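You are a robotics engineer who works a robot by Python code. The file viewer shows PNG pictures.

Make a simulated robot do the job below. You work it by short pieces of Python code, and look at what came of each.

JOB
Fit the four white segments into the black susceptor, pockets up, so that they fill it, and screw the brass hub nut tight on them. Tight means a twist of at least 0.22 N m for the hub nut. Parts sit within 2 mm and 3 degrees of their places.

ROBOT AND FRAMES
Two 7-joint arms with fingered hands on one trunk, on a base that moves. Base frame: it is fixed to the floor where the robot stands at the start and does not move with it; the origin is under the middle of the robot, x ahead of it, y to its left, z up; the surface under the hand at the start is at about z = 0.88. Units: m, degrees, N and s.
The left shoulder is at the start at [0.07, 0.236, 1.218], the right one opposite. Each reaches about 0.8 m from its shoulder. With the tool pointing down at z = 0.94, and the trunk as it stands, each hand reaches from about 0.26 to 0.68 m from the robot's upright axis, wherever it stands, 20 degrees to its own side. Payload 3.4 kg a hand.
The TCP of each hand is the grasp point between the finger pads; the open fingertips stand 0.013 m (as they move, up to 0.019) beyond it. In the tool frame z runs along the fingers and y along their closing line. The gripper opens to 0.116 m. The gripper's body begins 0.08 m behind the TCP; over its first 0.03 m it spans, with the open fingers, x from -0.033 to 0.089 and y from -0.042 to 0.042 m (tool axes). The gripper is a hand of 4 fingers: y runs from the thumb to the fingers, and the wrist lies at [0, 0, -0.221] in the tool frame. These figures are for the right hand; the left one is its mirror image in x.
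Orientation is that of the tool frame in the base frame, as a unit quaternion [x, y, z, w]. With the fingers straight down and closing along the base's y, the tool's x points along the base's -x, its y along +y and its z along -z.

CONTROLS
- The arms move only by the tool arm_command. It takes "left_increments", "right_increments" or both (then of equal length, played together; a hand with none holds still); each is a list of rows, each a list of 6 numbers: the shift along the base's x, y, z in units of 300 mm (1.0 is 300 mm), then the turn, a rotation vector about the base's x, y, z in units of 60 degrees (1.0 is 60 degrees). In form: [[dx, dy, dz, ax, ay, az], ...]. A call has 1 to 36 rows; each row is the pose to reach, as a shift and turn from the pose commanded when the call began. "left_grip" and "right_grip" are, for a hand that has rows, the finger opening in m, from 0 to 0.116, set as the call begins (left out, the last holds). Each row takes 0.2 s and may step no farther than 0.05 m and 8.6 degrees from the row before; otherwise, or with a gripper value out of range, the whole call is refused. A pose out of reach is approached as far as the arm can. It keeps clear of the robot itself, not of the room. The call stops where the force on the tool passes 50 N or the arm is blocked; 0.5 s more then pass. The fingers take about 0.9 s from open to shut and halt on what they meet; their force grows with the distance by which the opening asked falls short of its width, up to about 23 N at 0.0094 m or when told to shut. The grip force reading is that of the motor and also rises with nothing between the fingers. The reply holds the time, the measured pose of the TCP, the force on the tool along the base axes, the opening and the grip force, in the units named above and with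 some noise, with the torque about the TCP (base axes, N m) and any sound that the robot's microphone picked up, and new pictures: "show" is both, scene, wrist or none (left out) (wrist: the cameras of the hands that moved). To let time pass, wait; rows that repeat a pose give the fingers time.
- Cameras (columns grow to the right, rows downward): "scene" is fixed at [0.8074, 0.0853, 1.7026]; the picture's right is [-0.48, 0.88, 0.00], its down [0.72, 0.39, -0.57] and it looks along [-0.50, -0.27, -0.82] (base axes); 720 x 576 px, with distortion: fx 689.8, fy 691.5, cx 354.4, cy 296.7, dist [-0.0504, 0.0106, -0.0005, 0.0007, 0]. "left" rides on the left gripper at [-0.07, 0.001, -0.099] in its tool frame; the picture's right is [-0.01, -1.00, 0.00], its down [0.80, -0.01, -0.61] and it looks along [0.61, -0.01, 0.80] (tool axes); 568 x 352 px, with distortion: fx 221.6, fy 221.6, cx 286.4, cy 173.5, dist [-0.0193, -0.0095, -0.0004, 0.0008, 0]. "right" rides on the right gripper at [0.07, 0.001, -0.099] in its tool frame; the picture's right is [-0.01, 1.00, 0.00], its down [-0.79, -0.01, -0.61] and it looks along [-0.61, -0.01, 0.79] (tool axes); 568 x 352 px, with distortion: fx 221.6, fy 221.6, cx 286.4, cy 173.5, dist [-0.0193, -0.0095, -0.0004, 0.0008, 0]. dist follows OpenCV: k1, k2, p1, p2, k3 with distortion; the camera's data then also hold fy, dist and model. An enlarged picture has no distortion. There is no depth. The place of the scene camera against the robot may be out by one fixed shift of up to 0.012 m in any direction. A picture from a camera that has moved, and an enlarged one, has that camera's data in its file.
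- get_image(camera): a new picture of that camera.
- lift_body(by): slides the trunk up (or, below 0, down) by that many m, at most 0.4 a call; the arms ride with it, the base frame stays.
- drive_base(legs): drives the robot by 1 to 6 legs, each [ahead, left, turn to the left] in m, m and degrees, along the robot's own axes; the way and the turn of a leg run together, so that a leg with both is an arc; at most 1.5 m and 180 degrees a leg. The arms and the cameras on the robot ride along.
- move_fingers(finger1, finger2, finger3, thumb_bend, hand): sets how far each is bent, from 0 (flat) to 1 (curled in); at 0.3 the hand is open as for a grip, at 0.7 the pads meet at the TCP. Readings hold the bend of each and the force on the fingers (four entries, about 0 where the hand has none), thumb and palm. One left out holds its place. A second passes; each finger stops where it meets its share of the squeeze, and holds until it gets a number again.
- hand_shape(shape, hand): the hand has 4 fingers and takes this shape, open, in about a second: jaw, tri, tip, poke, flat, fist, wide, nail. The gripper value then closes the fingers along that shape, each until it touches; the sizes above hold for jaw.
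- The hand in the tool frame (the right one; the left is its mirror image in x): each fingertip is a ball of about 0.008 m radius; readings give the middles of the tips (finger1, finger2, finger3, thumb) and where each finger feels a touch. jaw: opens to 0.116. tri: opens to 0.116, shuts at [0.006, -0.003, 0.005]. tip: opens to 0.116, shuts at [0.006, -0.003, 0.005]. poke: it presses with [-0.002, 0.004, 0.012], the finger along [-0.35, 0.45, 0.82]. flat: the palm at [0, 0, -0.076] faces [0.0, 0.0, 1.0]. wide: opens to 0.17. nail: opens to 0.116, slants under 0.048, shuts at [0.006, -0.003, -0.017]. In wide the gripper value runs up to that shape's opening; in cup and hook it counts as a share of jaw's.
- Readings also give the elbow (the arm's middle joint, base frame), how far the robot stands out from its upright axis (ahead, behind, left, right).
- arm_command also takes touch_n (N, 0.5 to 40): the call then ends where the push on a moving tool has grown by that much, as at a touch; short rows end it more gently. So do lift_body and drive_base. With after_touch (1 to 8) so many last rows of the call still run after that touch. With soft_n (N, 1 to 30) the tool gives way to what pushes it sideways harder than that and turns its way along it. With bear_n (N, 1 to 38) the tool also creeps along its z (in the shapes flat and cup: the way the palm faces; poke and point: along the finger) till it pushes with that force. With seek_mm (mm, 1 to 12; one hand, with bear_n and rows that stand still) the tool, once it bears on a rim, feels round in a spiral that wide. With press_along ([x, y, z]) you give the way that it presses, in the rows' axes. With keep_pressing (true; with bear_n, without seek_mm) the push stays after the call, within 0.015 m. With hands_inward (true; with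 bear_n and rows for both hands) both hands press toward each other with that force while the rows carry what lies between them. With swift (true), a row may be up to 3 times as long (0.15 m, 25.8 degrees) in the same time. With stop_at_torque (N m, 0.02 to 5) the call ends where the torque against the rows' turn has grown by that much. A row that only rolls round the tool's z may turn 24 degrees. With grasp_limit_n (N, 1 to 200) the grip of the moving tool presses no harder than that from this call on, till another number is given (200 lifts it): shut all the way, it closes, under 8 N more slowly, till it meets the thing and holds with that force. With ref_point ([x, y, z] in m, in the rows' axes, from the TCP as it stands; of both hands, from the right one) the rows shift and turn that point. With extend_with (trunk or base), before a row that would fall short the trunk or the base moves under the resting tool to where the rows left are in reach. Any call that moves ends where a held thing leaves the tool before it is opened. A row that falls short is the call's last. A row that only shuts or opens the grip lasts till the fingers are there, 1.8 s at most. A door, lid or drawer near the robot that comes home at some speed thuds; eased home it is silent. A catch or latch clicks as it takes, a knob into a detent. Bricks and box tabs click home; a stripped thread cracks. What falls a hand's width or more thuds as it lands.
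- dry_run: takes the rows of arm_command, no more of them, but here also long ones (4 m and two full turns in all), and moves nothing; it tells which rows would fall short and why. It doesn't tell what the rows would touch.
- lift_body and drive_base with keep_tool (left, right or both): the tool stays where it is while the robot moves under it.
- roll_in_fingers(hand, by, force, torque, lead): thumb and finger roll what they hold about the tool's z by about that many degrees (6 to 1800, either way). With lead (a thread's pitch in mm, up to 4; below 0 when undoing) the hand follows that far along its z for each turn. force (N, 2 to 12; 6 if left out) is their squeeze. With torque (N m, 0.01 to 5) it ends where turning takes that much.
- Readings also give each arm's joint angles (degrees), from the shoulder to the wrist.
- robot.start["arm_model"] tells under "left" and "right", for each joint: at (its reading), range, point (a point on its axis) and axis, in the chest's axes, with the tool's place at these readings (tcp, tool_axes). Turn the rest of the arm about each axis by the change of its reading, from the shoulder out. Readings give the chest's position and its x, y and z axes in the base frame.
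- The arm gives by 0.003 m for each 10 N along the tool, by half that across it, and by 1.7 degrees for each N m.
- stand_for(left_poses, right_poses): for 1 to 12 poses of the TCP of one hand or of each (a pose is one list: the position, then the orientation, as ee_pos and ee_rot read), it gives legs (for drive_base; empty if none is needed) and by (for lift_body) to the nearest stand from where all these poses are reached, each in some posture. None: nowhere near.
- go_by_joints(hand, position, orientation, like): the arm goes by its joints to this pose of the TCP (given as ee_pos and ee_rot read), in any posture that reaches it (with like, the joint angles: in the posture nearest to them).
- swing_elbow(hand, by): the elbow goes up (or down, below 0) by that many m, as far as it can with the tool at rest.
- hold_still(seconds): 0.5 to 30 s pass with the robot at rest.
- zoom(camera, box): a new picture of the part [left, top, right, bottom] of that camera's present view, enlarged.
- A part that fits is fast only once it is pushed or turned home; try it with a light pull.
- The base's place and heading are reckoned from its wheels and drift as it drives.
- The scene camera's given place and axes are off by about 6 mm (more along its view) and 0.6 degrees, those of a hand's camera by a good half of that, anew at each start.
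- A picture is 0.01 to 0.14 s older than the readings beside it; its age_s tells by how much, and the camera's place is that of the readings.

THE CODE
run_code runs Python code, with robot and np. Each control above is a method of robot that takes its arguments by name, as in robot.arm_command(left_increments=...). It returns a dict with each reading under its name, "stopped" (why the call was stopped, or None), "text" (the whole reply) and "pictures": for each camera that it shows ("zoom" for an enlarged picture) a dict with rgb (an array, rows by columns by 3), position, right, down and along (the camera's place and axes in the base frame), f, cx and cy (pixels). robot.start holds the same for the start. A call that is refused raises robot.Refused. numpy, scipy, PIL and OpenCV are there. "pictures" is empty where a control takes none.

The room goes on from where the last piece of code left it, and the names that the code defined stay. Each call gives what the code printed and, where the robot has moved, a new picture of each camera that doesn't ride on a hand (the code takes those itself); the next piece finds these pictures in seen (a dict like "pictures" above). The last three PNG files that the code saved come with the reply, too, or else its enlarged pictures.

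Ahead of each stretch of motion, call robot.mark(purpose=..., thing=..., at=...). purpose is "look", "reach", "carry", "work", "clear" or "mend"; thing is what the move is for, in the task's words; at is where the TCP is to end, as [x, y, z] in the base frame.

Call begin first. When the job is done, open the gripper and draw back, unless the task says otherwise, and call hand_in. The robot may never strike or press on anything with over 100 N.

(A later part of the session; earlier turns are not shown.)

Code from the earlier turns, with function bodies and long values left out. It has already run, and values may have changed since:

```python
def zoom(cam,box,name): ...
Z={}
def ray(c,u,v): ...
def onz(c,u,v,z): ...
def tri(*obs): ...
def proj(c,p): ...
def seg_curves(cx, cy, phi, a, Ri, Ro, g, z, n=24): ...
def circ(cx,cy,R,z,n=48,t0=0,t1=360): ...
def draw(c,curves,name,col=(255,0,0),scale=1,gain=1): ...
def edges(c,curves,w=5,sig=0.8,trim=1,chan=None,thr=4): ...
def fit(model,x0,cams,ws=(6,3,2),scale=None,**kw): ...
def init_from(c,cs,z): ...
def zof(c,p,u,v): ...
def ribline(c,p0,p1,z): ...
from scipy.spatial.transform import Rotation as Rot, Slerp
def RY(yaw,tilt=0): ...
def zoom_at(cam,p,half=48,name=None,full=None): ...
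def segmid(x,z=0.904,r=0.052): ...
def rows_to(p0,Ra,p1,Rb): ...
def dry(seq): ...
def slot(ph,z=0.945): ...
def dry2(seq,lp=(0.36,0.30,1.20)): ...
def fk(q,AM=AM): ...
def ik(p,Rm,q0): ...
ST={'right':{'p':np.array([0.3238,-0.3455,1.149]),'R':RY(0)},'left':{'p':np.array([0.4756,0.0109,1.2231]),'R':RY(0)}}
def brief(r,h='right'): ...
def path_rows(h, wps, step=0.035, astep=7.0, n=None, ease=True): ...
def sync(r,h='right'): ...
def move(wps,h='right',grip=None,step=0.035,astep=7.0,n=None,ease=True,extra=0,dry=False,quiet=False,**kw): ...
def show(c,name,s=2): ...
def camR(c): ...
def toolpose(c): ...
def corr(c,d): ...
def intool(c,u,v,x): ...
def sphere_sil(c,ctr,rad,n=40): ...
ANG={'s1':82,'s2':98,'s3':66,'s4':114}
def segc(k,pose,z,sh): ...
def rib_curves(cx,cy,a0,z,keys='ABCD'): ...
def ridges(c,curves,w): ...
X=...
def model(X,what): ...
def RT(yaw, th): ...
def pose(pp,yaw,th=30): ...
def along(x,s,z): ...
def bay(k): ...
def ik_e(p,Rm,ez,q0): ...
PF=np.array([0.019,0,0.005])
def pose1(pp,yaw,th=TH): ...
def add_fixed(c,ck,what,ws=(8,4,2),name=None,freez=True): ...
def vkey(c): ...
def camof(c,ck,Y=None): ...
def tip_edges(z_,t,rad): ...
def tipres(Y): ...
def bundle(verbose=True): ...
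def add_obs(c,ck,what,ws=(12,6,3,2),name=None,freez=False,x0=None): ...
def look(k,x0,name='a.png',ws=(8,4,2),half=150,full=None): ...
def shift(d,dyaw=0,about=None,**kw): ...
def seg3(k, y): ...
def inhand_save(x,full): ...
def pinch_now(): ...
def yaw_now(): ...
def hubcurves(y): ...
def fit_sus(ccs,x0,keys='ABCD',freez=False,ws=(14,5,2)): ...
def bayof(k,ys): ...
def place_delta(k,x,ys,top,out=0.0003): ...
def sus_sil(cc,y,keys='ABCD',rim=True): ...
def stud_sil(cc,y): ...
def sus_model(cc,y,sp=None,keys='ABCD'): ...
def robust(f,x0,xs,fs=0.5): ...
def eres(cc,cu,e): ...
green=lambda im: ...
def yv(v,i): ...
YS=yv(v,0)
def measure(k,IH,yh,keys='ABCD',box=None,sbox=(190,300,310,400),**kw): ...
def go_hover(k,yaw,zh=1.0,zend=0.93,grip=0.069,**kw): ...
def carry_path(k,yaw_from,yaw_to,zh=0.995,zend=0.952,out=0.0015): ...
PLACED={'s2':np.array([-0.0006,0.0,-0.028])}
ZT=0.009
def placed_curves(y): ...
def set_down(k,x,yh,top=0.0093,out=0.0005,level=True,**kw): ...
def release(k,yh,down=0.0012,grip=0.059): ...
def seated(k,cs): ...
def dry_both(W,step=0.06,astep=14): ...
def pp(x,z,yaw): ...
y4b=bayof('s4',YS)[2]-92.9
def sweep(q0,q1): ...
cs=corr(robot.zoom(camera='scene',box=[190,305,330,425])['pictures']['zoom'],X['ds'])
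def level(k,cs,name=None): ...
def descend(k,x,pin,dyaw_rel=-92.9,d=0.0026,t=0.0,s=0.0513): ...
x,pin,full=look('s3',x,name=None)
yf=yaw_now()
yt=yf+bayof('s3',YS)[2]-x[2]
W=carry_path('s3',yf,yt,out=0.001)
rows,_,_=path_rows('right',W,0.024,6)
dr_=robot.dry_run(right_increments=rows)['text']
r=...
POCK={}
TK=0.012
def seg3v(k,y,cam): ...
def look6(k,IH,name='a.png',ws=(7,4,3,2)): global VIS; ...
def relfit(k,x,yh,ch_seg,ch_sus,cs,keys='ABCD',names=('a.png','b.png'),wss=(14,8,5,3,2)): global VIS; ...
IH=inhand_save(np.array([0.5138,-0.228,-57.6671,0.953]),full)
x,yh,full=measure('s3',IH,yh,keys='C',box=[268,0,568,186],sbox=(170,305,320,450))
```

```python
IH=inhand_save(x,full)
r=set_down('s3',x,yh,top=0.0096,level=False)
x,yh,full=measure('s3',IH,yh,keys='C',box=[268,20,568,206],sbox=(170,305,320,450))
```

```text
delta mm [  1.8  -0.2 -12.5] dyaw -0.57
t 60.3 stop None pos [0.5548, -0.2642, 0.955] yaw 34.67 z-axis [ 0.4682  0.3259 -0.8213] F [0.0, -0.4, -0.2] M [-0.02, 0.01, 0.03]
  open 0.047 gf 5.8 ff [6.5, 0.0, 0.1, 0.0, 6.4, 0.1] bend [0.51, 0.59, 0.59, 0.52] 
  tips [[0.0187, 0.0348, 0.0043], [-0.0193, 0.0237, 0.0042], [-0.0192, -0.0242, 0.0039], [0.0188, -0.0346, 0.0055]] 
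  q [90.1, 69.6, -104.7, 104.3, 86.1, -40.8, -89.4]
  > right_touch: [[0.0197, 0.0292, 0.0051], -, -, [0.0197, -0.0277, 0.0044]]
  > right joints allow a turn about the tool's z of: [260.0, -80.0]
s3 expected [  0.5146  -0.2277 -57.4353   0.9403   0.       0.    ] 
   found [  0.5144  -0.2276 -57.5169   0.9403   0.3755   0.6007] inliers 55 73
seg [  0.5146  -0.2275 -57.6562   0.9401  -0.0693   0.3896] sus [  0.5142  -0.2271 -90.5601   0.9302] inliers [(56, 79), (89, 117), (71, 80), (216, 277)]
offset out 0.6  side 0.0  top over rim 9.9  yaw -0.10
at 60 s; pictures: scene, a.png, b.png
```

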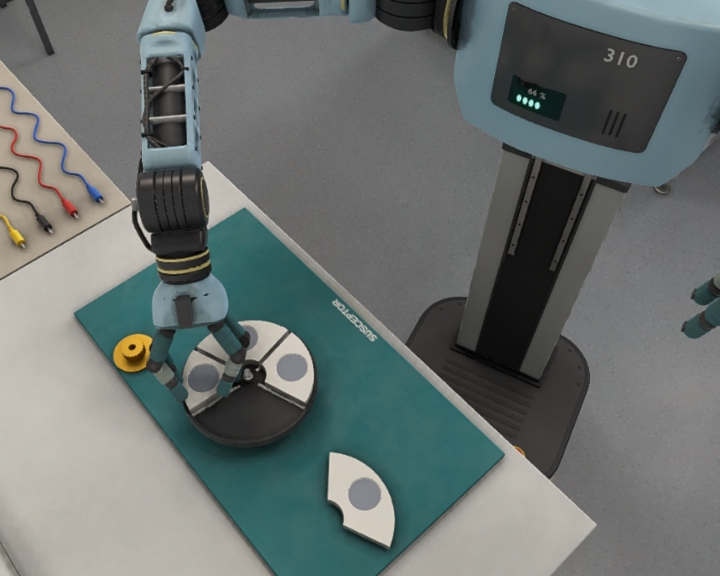

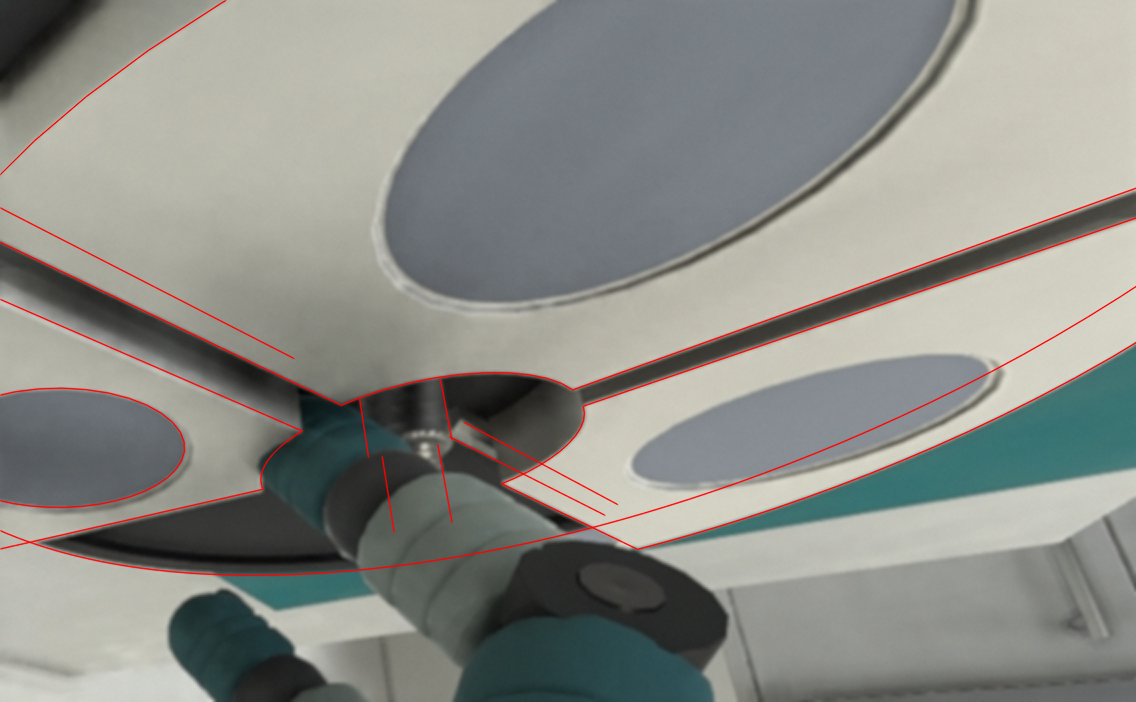

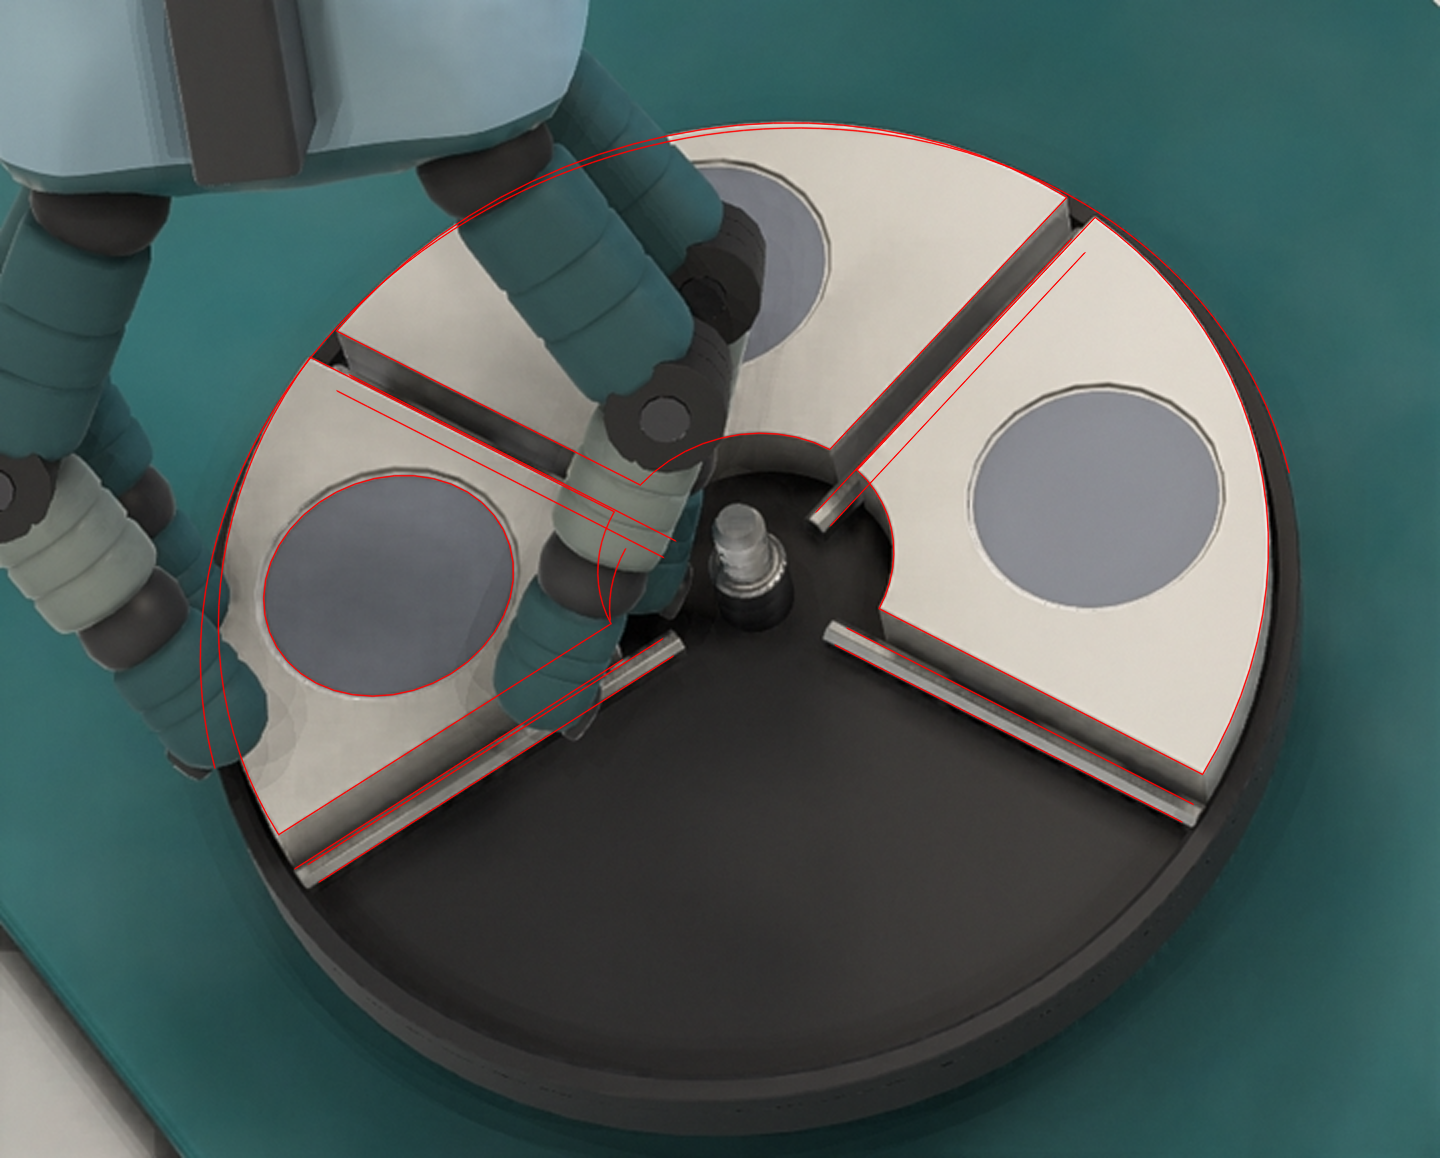

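```python
u,r=release('s3',yh,down=0)
if r['right_finger forces'][4]<1:
    r=shift(u*0.0005+[0,0,0.03],step=0.01,ease=False,quiet=True);print(r['right_wrist_force'],r['right_finger forces'])
    TH=28
    def pose1(pp,yaw,th=None):
        Rm=RT(yaw,-(TH if th is None else th));return (np.array(pp)-Rm@PF,Rm)
    y4=X['s4'][2]-93.5
    W=go_hover('s4',y4,zh=0.995,y0=35)
    W[0]=pose1(pinch_now()+[0,0,.015],yaw_now(),34)
    rows,_,_=path_rows('right',W,0.028,6);dr_=robot.dry_run(right_increments=rows)['text'];print(len(rows),dr_)
    if dr_.startswith('every'):
        robot.mark(purpose='reach',thing='white segment (114 degrees)',at=[float(v) for v in pp(X['s4'],.897,y4)[0]])
        r=move(W,step=0.028,astep=6,grip=0.069)
        x,pin,full=look('s4',np.r_[X['s4']+[0,-.003,0],.9],ws=(20,10,5,3,2))
        cs=corr(zoom('scene',[170,305,320,450],'b.png'),X['ds']);PLACED['s3']=seated('s3',cs);level('s3',cs)
        move([pp(X['s4'],.897,y4),pp(X['s4'],.99,y4),pp(bayof('s4',YS),.99,y4b),pp(bayof('s4',YS),.936,y4b)],dry=True)
```

```text
t 61.7 stop None pos [0.5554, -0.2661, 0.9532] yaw 34.72 z-axis [ 0.4694  0.3285 -0.8196] F [0.2, 0.0, -0.4] M [0.0, 0.03, 0.04]
  open 0.0595 gf 0.0 ff [0.6, 0.1, 0.1, 0.0, 0.0, 0.1] bend [0.48, 0.5, 0.5, 0.49] 
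  tips [[0.0187, 0.0398, 0.0039], [-0.0185, 0.0374, 0.005], [-0.019, -0.0373, 0.0039], [0.0192, -0.0374, 0.0046]] 
  q [89.9, 69.6, -104.7, 104.2, 86.2, -40.7, -89.6]
  > right_touch: [[0.0178, 0.0485, 0.0056], -, -, -]
  > right joints allow a turn about the tool's z of: [260.0, -80.0]
[-0.3, 0.3, 0.1] [0.1, 0.0, 0.1, 0.1, 0.1, 0.0]
13 every row is in reach
right fingertips at the last pose, as now bent (base frame): [[0.539, -0.017, 0.93], [0.558, 0.01, 0.948], [0.619, -0.032, 0.949], [0.602, -0.06, 0.93]]
t 66.2 stop None pos [0.5774, -0.0254, 0.9424] yaw 55.90 z-axis [ 0.2633  0.386  -0.8841] F [0.7, -1.3, -0.1] M [0.0, 0.05, -0.02]
  open 0.0687 gf 0.1 ff [0.1, 0.0, 0.0, 0.0, 0.0, 0.1] bend [0.46, 0.46, 0.46, 0.46] 
  tips [[0.019, 0.0419, 0.0047], [-0.0184, 0.0414, 0.0052], [-0.0194, -0.0415, 0.0036], [0.0187, -0.0413, 0.0041]] 
  q [88.8, 28.0, -102.5, 83.4, 90.5, -48.8, -90.6]
  > right joints allow a turn about the tool's z of: [260.0, -80.0]
s4 [  0.6131  -0.0674 149.8374   0.9011] med 0.18 n 50 pinch in segment s,t,z mm [53.9 -1.3 29.1]
b.png (579, 720, 3) 2740.1 797.0 -33.0
s3 offset [ 0.0002 -0.0005  0.0045] 0.1822641338869176 60
s3 offset [ 0.0003 -0.0004 -0.0842] roll,pitch [-0.3512  0.1645] 0.11646405089638823 60
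27 every row is in reach
at 66 s; pictures: scene, a.png, b.png
```

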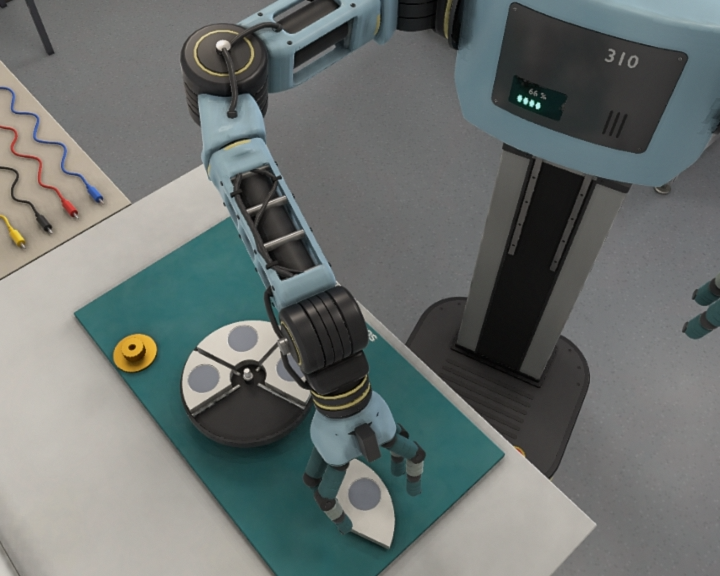

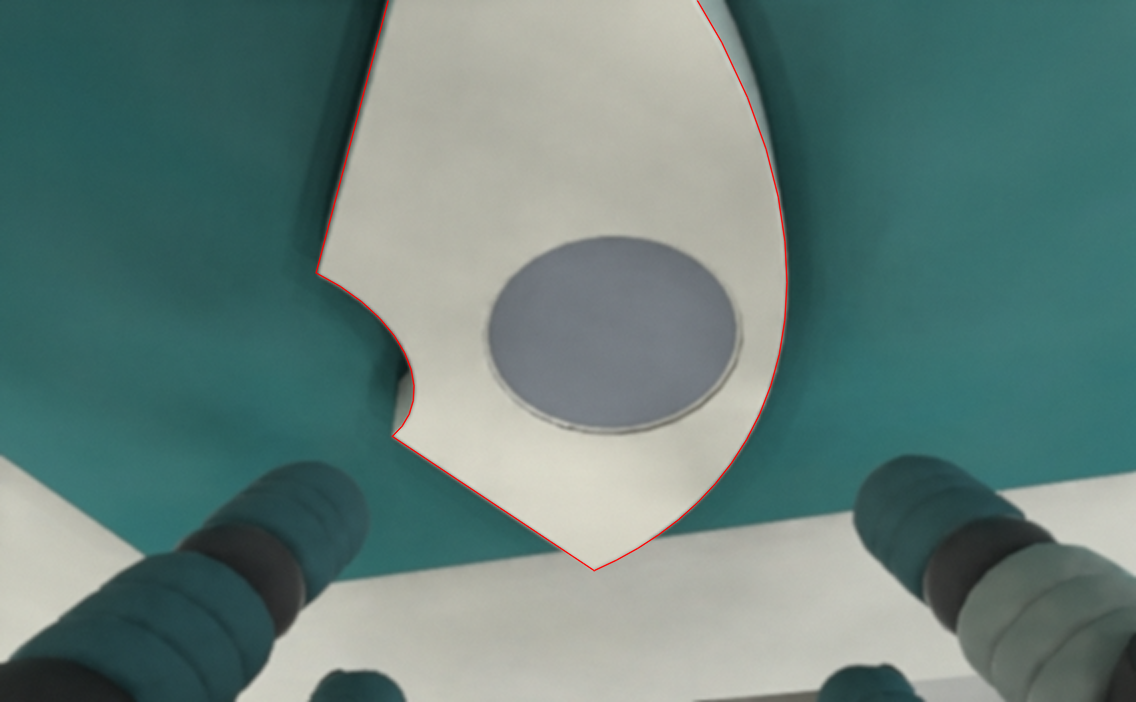

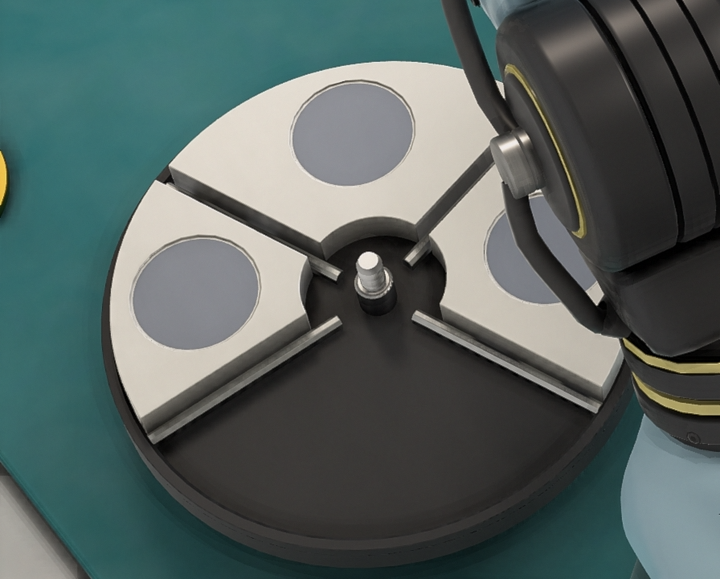

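```python
r=descend('s4',x,pin,dyaw_rel=-93.5,t=0.0006,d=0.003)
x,pin,full=look('s4',x)
zoom('scene',[260,370,440,560],'b.png');
```

```text
t 68.3 stop None pos [0.5794, -0.0297, 0.9115] yaw 56.45 z-axis [ 0.2596  0.3904 -0.8833] F [1.1, -0.5, 0.8] M [0.01, -0.02, 0.02]
  open 0.0687 gf 0.1 ff [0.0, 0.0, 0.0, 0.1, 0.0, 0.0] bend [0.46, 0.46, 0.46, 0.46] 
  tips [[0.019, 0.0419, 0.0047], [-0.0184, 0.0414, 0.0052], [-0.0194, -0.0415, 0.0036], [0.0187, -0.0413, 0.0041]] 
  q [84.9, 27.1, -102.9, 80.4, 89.4, -46.3, -93.2]
  > right joints allow a turn about the tool's z of: [270.0, -70.0]
s4 [  0.6121  -0.0677 150.587    0.9011] med 0.53 n 52 pinch in segment s,t,z mm [50.5 -0.7 -3.1]
b.png (579, 720, 3) 2080.4 373.6 -220.8
at 68 s; pictures: scene, a.png, b.png
```

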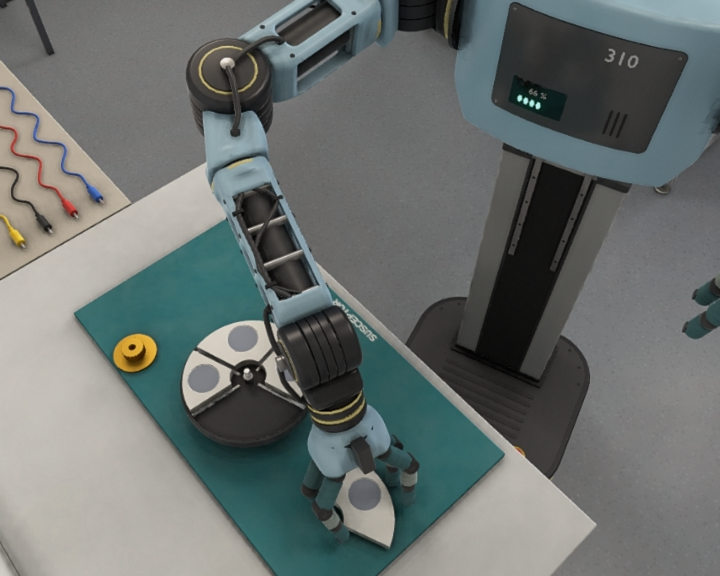

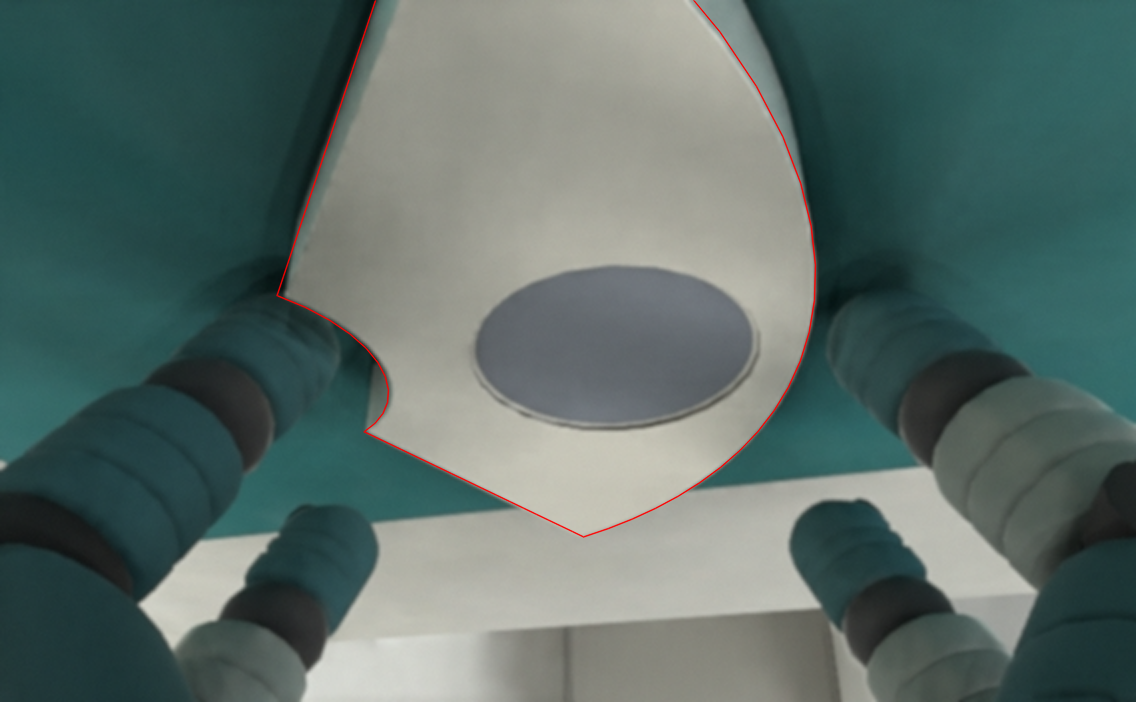

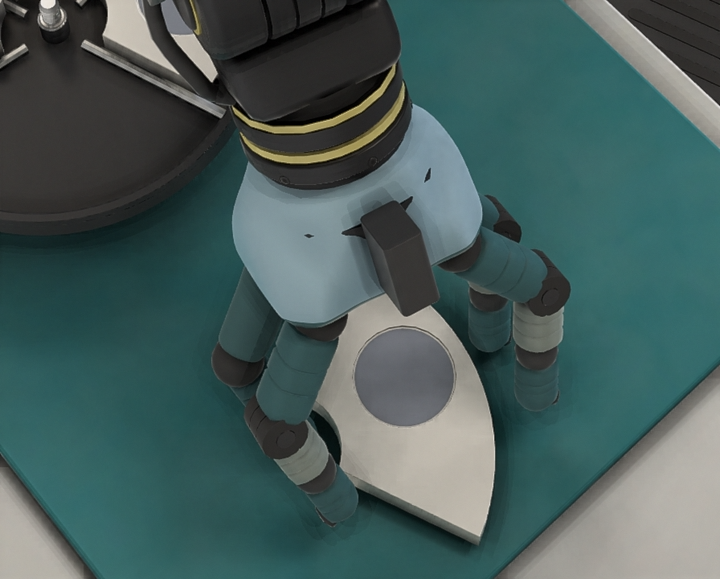

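```python
def lookv(k,x0,name='a.png',ws=(6,4,3,2)):
    global VIS;VIS={}
    full=robot.get_image(camera='right')['pictures']['right']
    cc=corr(zoom_at('right',along(x0,.05,x0[3]),150,None,full),X['dr']);x=np.array(x0[:4],float);sg=np.array([.002,.002,1,.002])
    for w in ws:
        e=edges(cc,seg3v(k,np.r_[x,0,0],cc),w=w,thr=3)
        s=robust(lambda v:np.r_[eres(cc,seg3v(k,np.r_[v,0,0],cc),e),(v-x0[:4])/sg*.5],x,sg,fs=max(.5,w/5));x=s.x
    p,Rt=toolpose(full);pin=p+Rt@PF;dv=pin-along(x,0,x[3]);ph=np.radians(x[2])
    print(k,x,'inl',int((np.abs(s.fun)<.7).sum()),len(e),'pinch s,t,z',np.round(1000*np.array([dv[0]*np.cos(ph)+dv[1]*np.sin(ph),-dv[0]*np.sin(ph)+dv[1]*np.cos(ph),dv[2]]),1))
    if name: draw(cc,seg3v(k,np.r_[x,0,0],cc),name,scale=2)
    return x,pin,full
x,pin,full=lookv('s4',np.array([0.6118,-0.0679,149.8,0.9005]))
```

```text
s4 [  0.6124  -0.0669 149.6258   0.9004] inl 82 90 pinch s,t,z [50.3  1.  -2.5]
at 68 s; pictures: a.png
```

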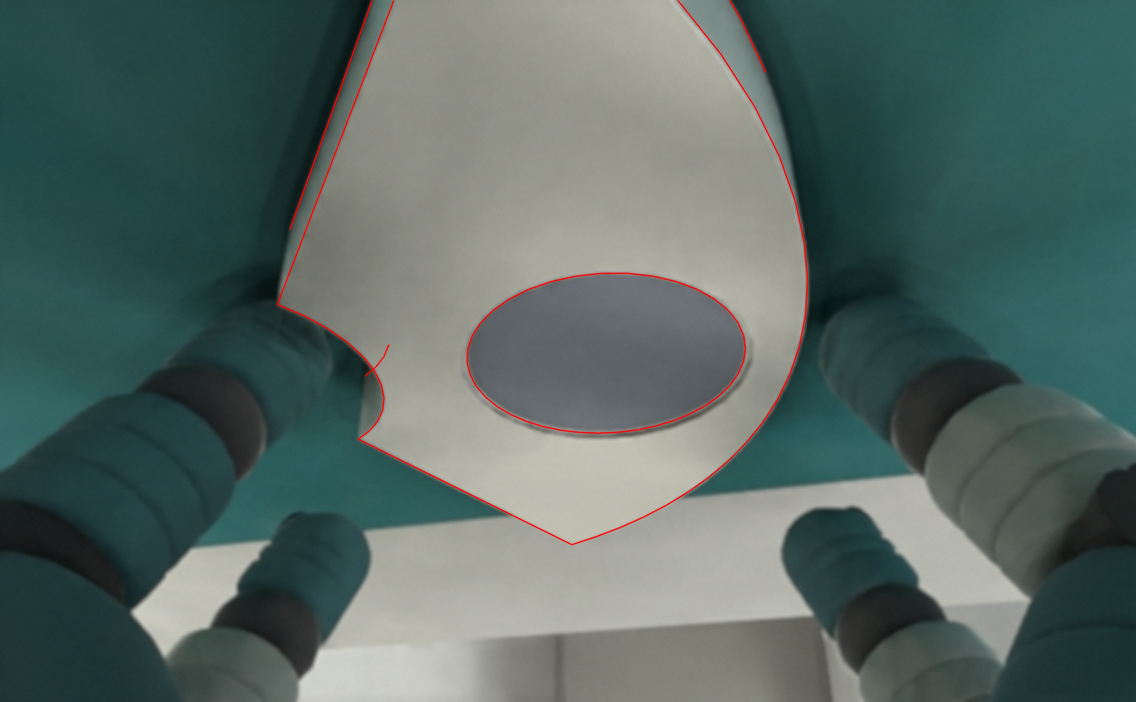

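```python
r=shift([0,0,0],n=1,grip=0.046,grasp_limit_n=12)
x,pin,full=lookv('s4',x,name=None);IH=inhand_save(x,full)
yf=yaw_now();yt=yf+bayof('s4',YS)[2]-x[2];print(yf,yt)
W=carry_path('s4',yf,yt,out=0.0015,zend=0.954)
rows,_,_=path_rows('right',W,0.024,6.2);dr_=robot.dry_run(right_increments=rows)['text'];print(len(rows),dr_)
if dr_.startswith('every') and min(r['right_finger forces'][0],r['right_finger forces'][4])>3:
    robot.mark(purpose='carry',thing='white segment (114 degrees)',at=[float(v) for v in W[-1][0]-[0,0,.017]])
    r=move(W,step=0.024,astep=6.2)
    x,full=look6('s4',IH,name='c.png')
    x,yh,full=measure('s4',IH,YS+[0,0,0,0.001],keys='',box=[0,0,300,186],sbox=(180,310,330,450),wss=(22,14,8))
```

```text
t 70.4 stop None pos [0.5794, -0.03, 0.9115] yaw 56.45 z-axis [ 0.2596  0.3904 -0.8833] F [-0.3, -0.4, 0.1] M [0.0, 0.0, 0.02]
  open 0.049 gf 6.9 ff [5.1, 0.0, 0.0, 0.2, 5.3, 0.1] bend [0.51, 0.58, 0.58, 0.52] 
  tips [[0.0194, 0.0361, 0.005], [-0.0191, 0.0252, 0.0039], [-0.0188, -0.0263, 0.0039], [0.0185, -0.0336, 0.0052]] 
  q [84.9, 27.1, -102.9, 80.3, 89.5, -46.3, -93.3]
  > right_touch: [[0.0183, 0.0299, 0.0046], -, -, [0.019, -0.0296, 0.0046]]
  > right joints allow a turn about the tool's z of: [270.0, -70.0]
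s4 [  0.6121  -0.0671 149.3659   0.9004] inl 79 88 pinch s,t,z [50.   1.1 -2.4]
56.33739431108316 -60.74671139468117
26 every row is in reach
right fingertips at the last pose, as now bent (base frame): [[0.591, -0.181, 0.954], [0.598, -0.215, 0.973], [0.553, -0.24, 0.973], [0.53, -0.215, 0.954]]
t 76.2 stop None pos [0.5654, -0.2121, 0.9696] yaw -60.85 z-axis [ 0.2305 -0.4122 -0.8814] F [-0.7, 0.7, -1.1] M [0.01, -0.02, -0.02]
  open 0.0476 gf 3.2 ff [5.6, 0.0, 0.0, 0.0, 5.6, 0.1] bend [0.51, 0.59, 0.59, 0.52] 
  tips [[0.0194, 0.0361, 0.005], [-0.0183, 0.0238, 0.004], [-0.0197, -0.0239, 0.0048], [0.0185, -0.0336, 0.0052]] 
  q [98.7, 28.9, -111.5, 86.7, 73.6, -86.8, 30.5]
  > right_touch: [[0.0201, 0.0299, 0.0047], -, -, [0.019, -0.0288, 0.0044]]
  > right joints allow a turn about the tool's z of: [160.0, -200.0]
s4 expected [ 0.5172 -0.2258 32.0647  0.9581  0.      0.    ] 
   found [ 0.5171 -0.2255 32.0469  0.9571  1.48    0.2441] inliers 58 77
s4 expected [ 0.5172 -0.2258 32.0647  0.9581  0.      0.    ] 
   found [ 0.5171 -0.2255 32.0573  0.9571  1.4741  0.218 ] inliers 59 76
seg [ 0.5173 -0.2257 32.0927  0.957   1.2416  0.2946] sus [  0.5164  -0.2266 -90.4888   0.9314] inliers [(60, 75), (77, 109), (26, 47), (89, 146)]
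offset out 1.2  side -0.0  top over rim 25.6  yaw -0.42
at 76 s; pictures: scene, c.png, a.png, b.png
```

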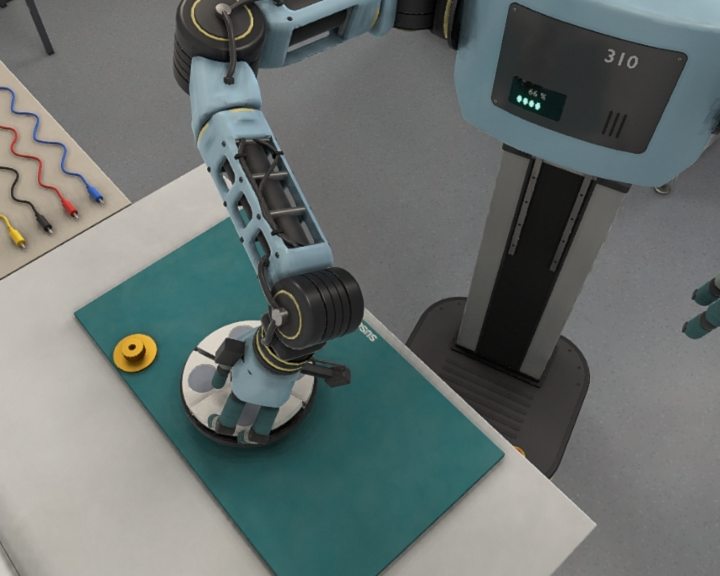

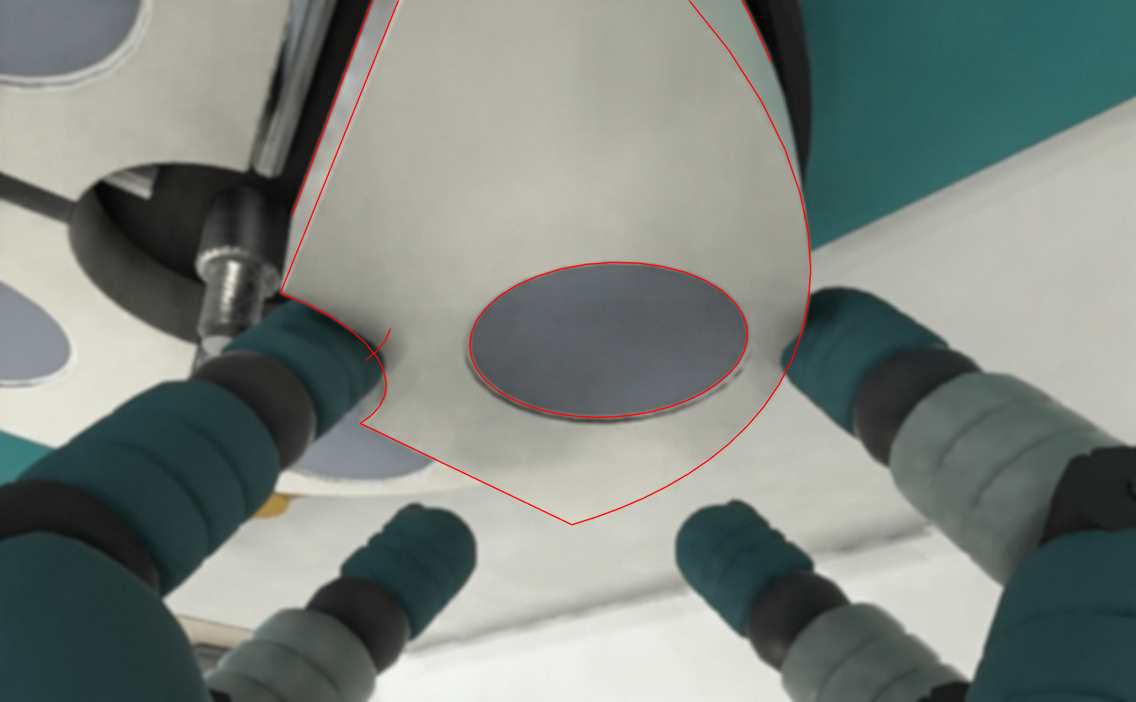

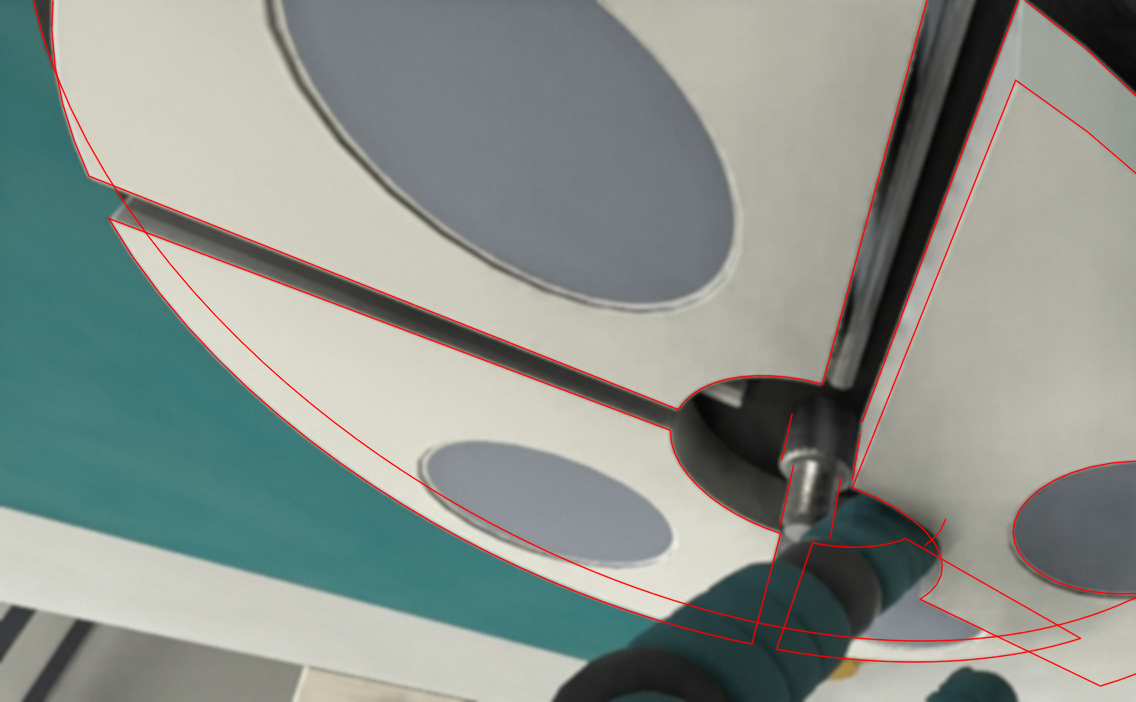

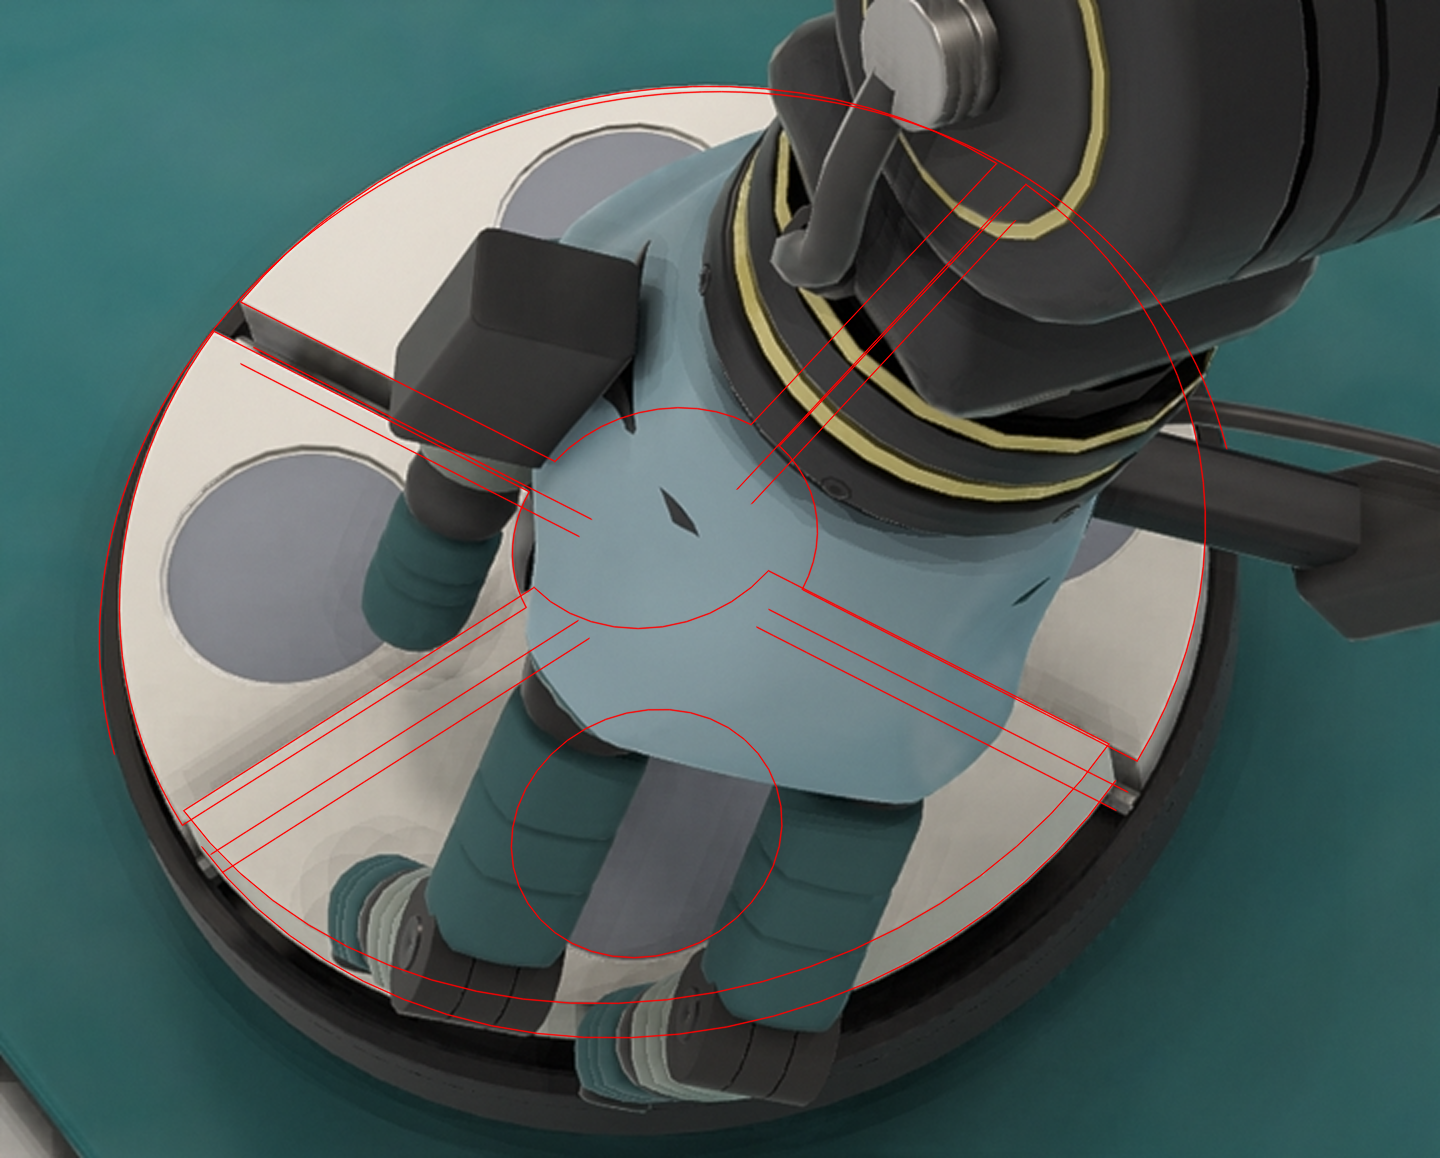

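```python
IH=inhand_save(x,full)
r=set_down('s4',x,yh,top=0.0098,out=0.0004)
x,yh,full=measure('s4',IH,yh,keys='',box=[0,10,300,196],sbox=(180,310,330,450))
```

```text
delta mm [ -0.7  -0.4 -15.8] dyaw 0.42
t 78.0 stop None pos [0.5659, -0.2119, 0.9517] yaw -60.32 z-axis [ 0.2404 -0.4259 -0.8723] F [0.7, -1.0, -0.5] M [-0.02, 0.01, 0.02]
  open 0.0481 gf 4.9 ff [5.8, 0.0, 0.0, 0.0, 6.0, 0.0] bend [0.51, 0.59, 0.59, 0.52] 
  tips [[0.0194, 0.0361, 0.005], [-0.0183, 0.0238, 0.004], [-0.0197, -0.0239, 0.0048], [0.0185, -0.0336, 0.0052]] 
  q [97.0, 28.1, -112.5, 86.6, 71.5, -85.7, 31.6]
  > right_touch: [[0.019, 0.0296, 0.0054], -, -, [0.019, -0.0289, 0.0051]]
  > right joints allow a turn about the tool's z of: [200.0, -200.0]
s4 expected [ 0.5164 -0.2258 32.6777  0.9402  0.      0.    ] 
   found [ 0.5162 -0.2257 32.6369  0.9403  0.1759  0.3799] inliers 66 81
seg [ 0.5165 -0.2261 32.8553  0.9401 -0.0933  0.4759] sus [  0.5163  -0.2265 -90.5483   0.9311] inliers [(64, 79), (79, 113), (33, 48), (113, 177)]
offset out 0.4  side 0.7  top over rim 9.0  yaw 0.40
at 78 s; pictures: scene, a.png, b.png
```

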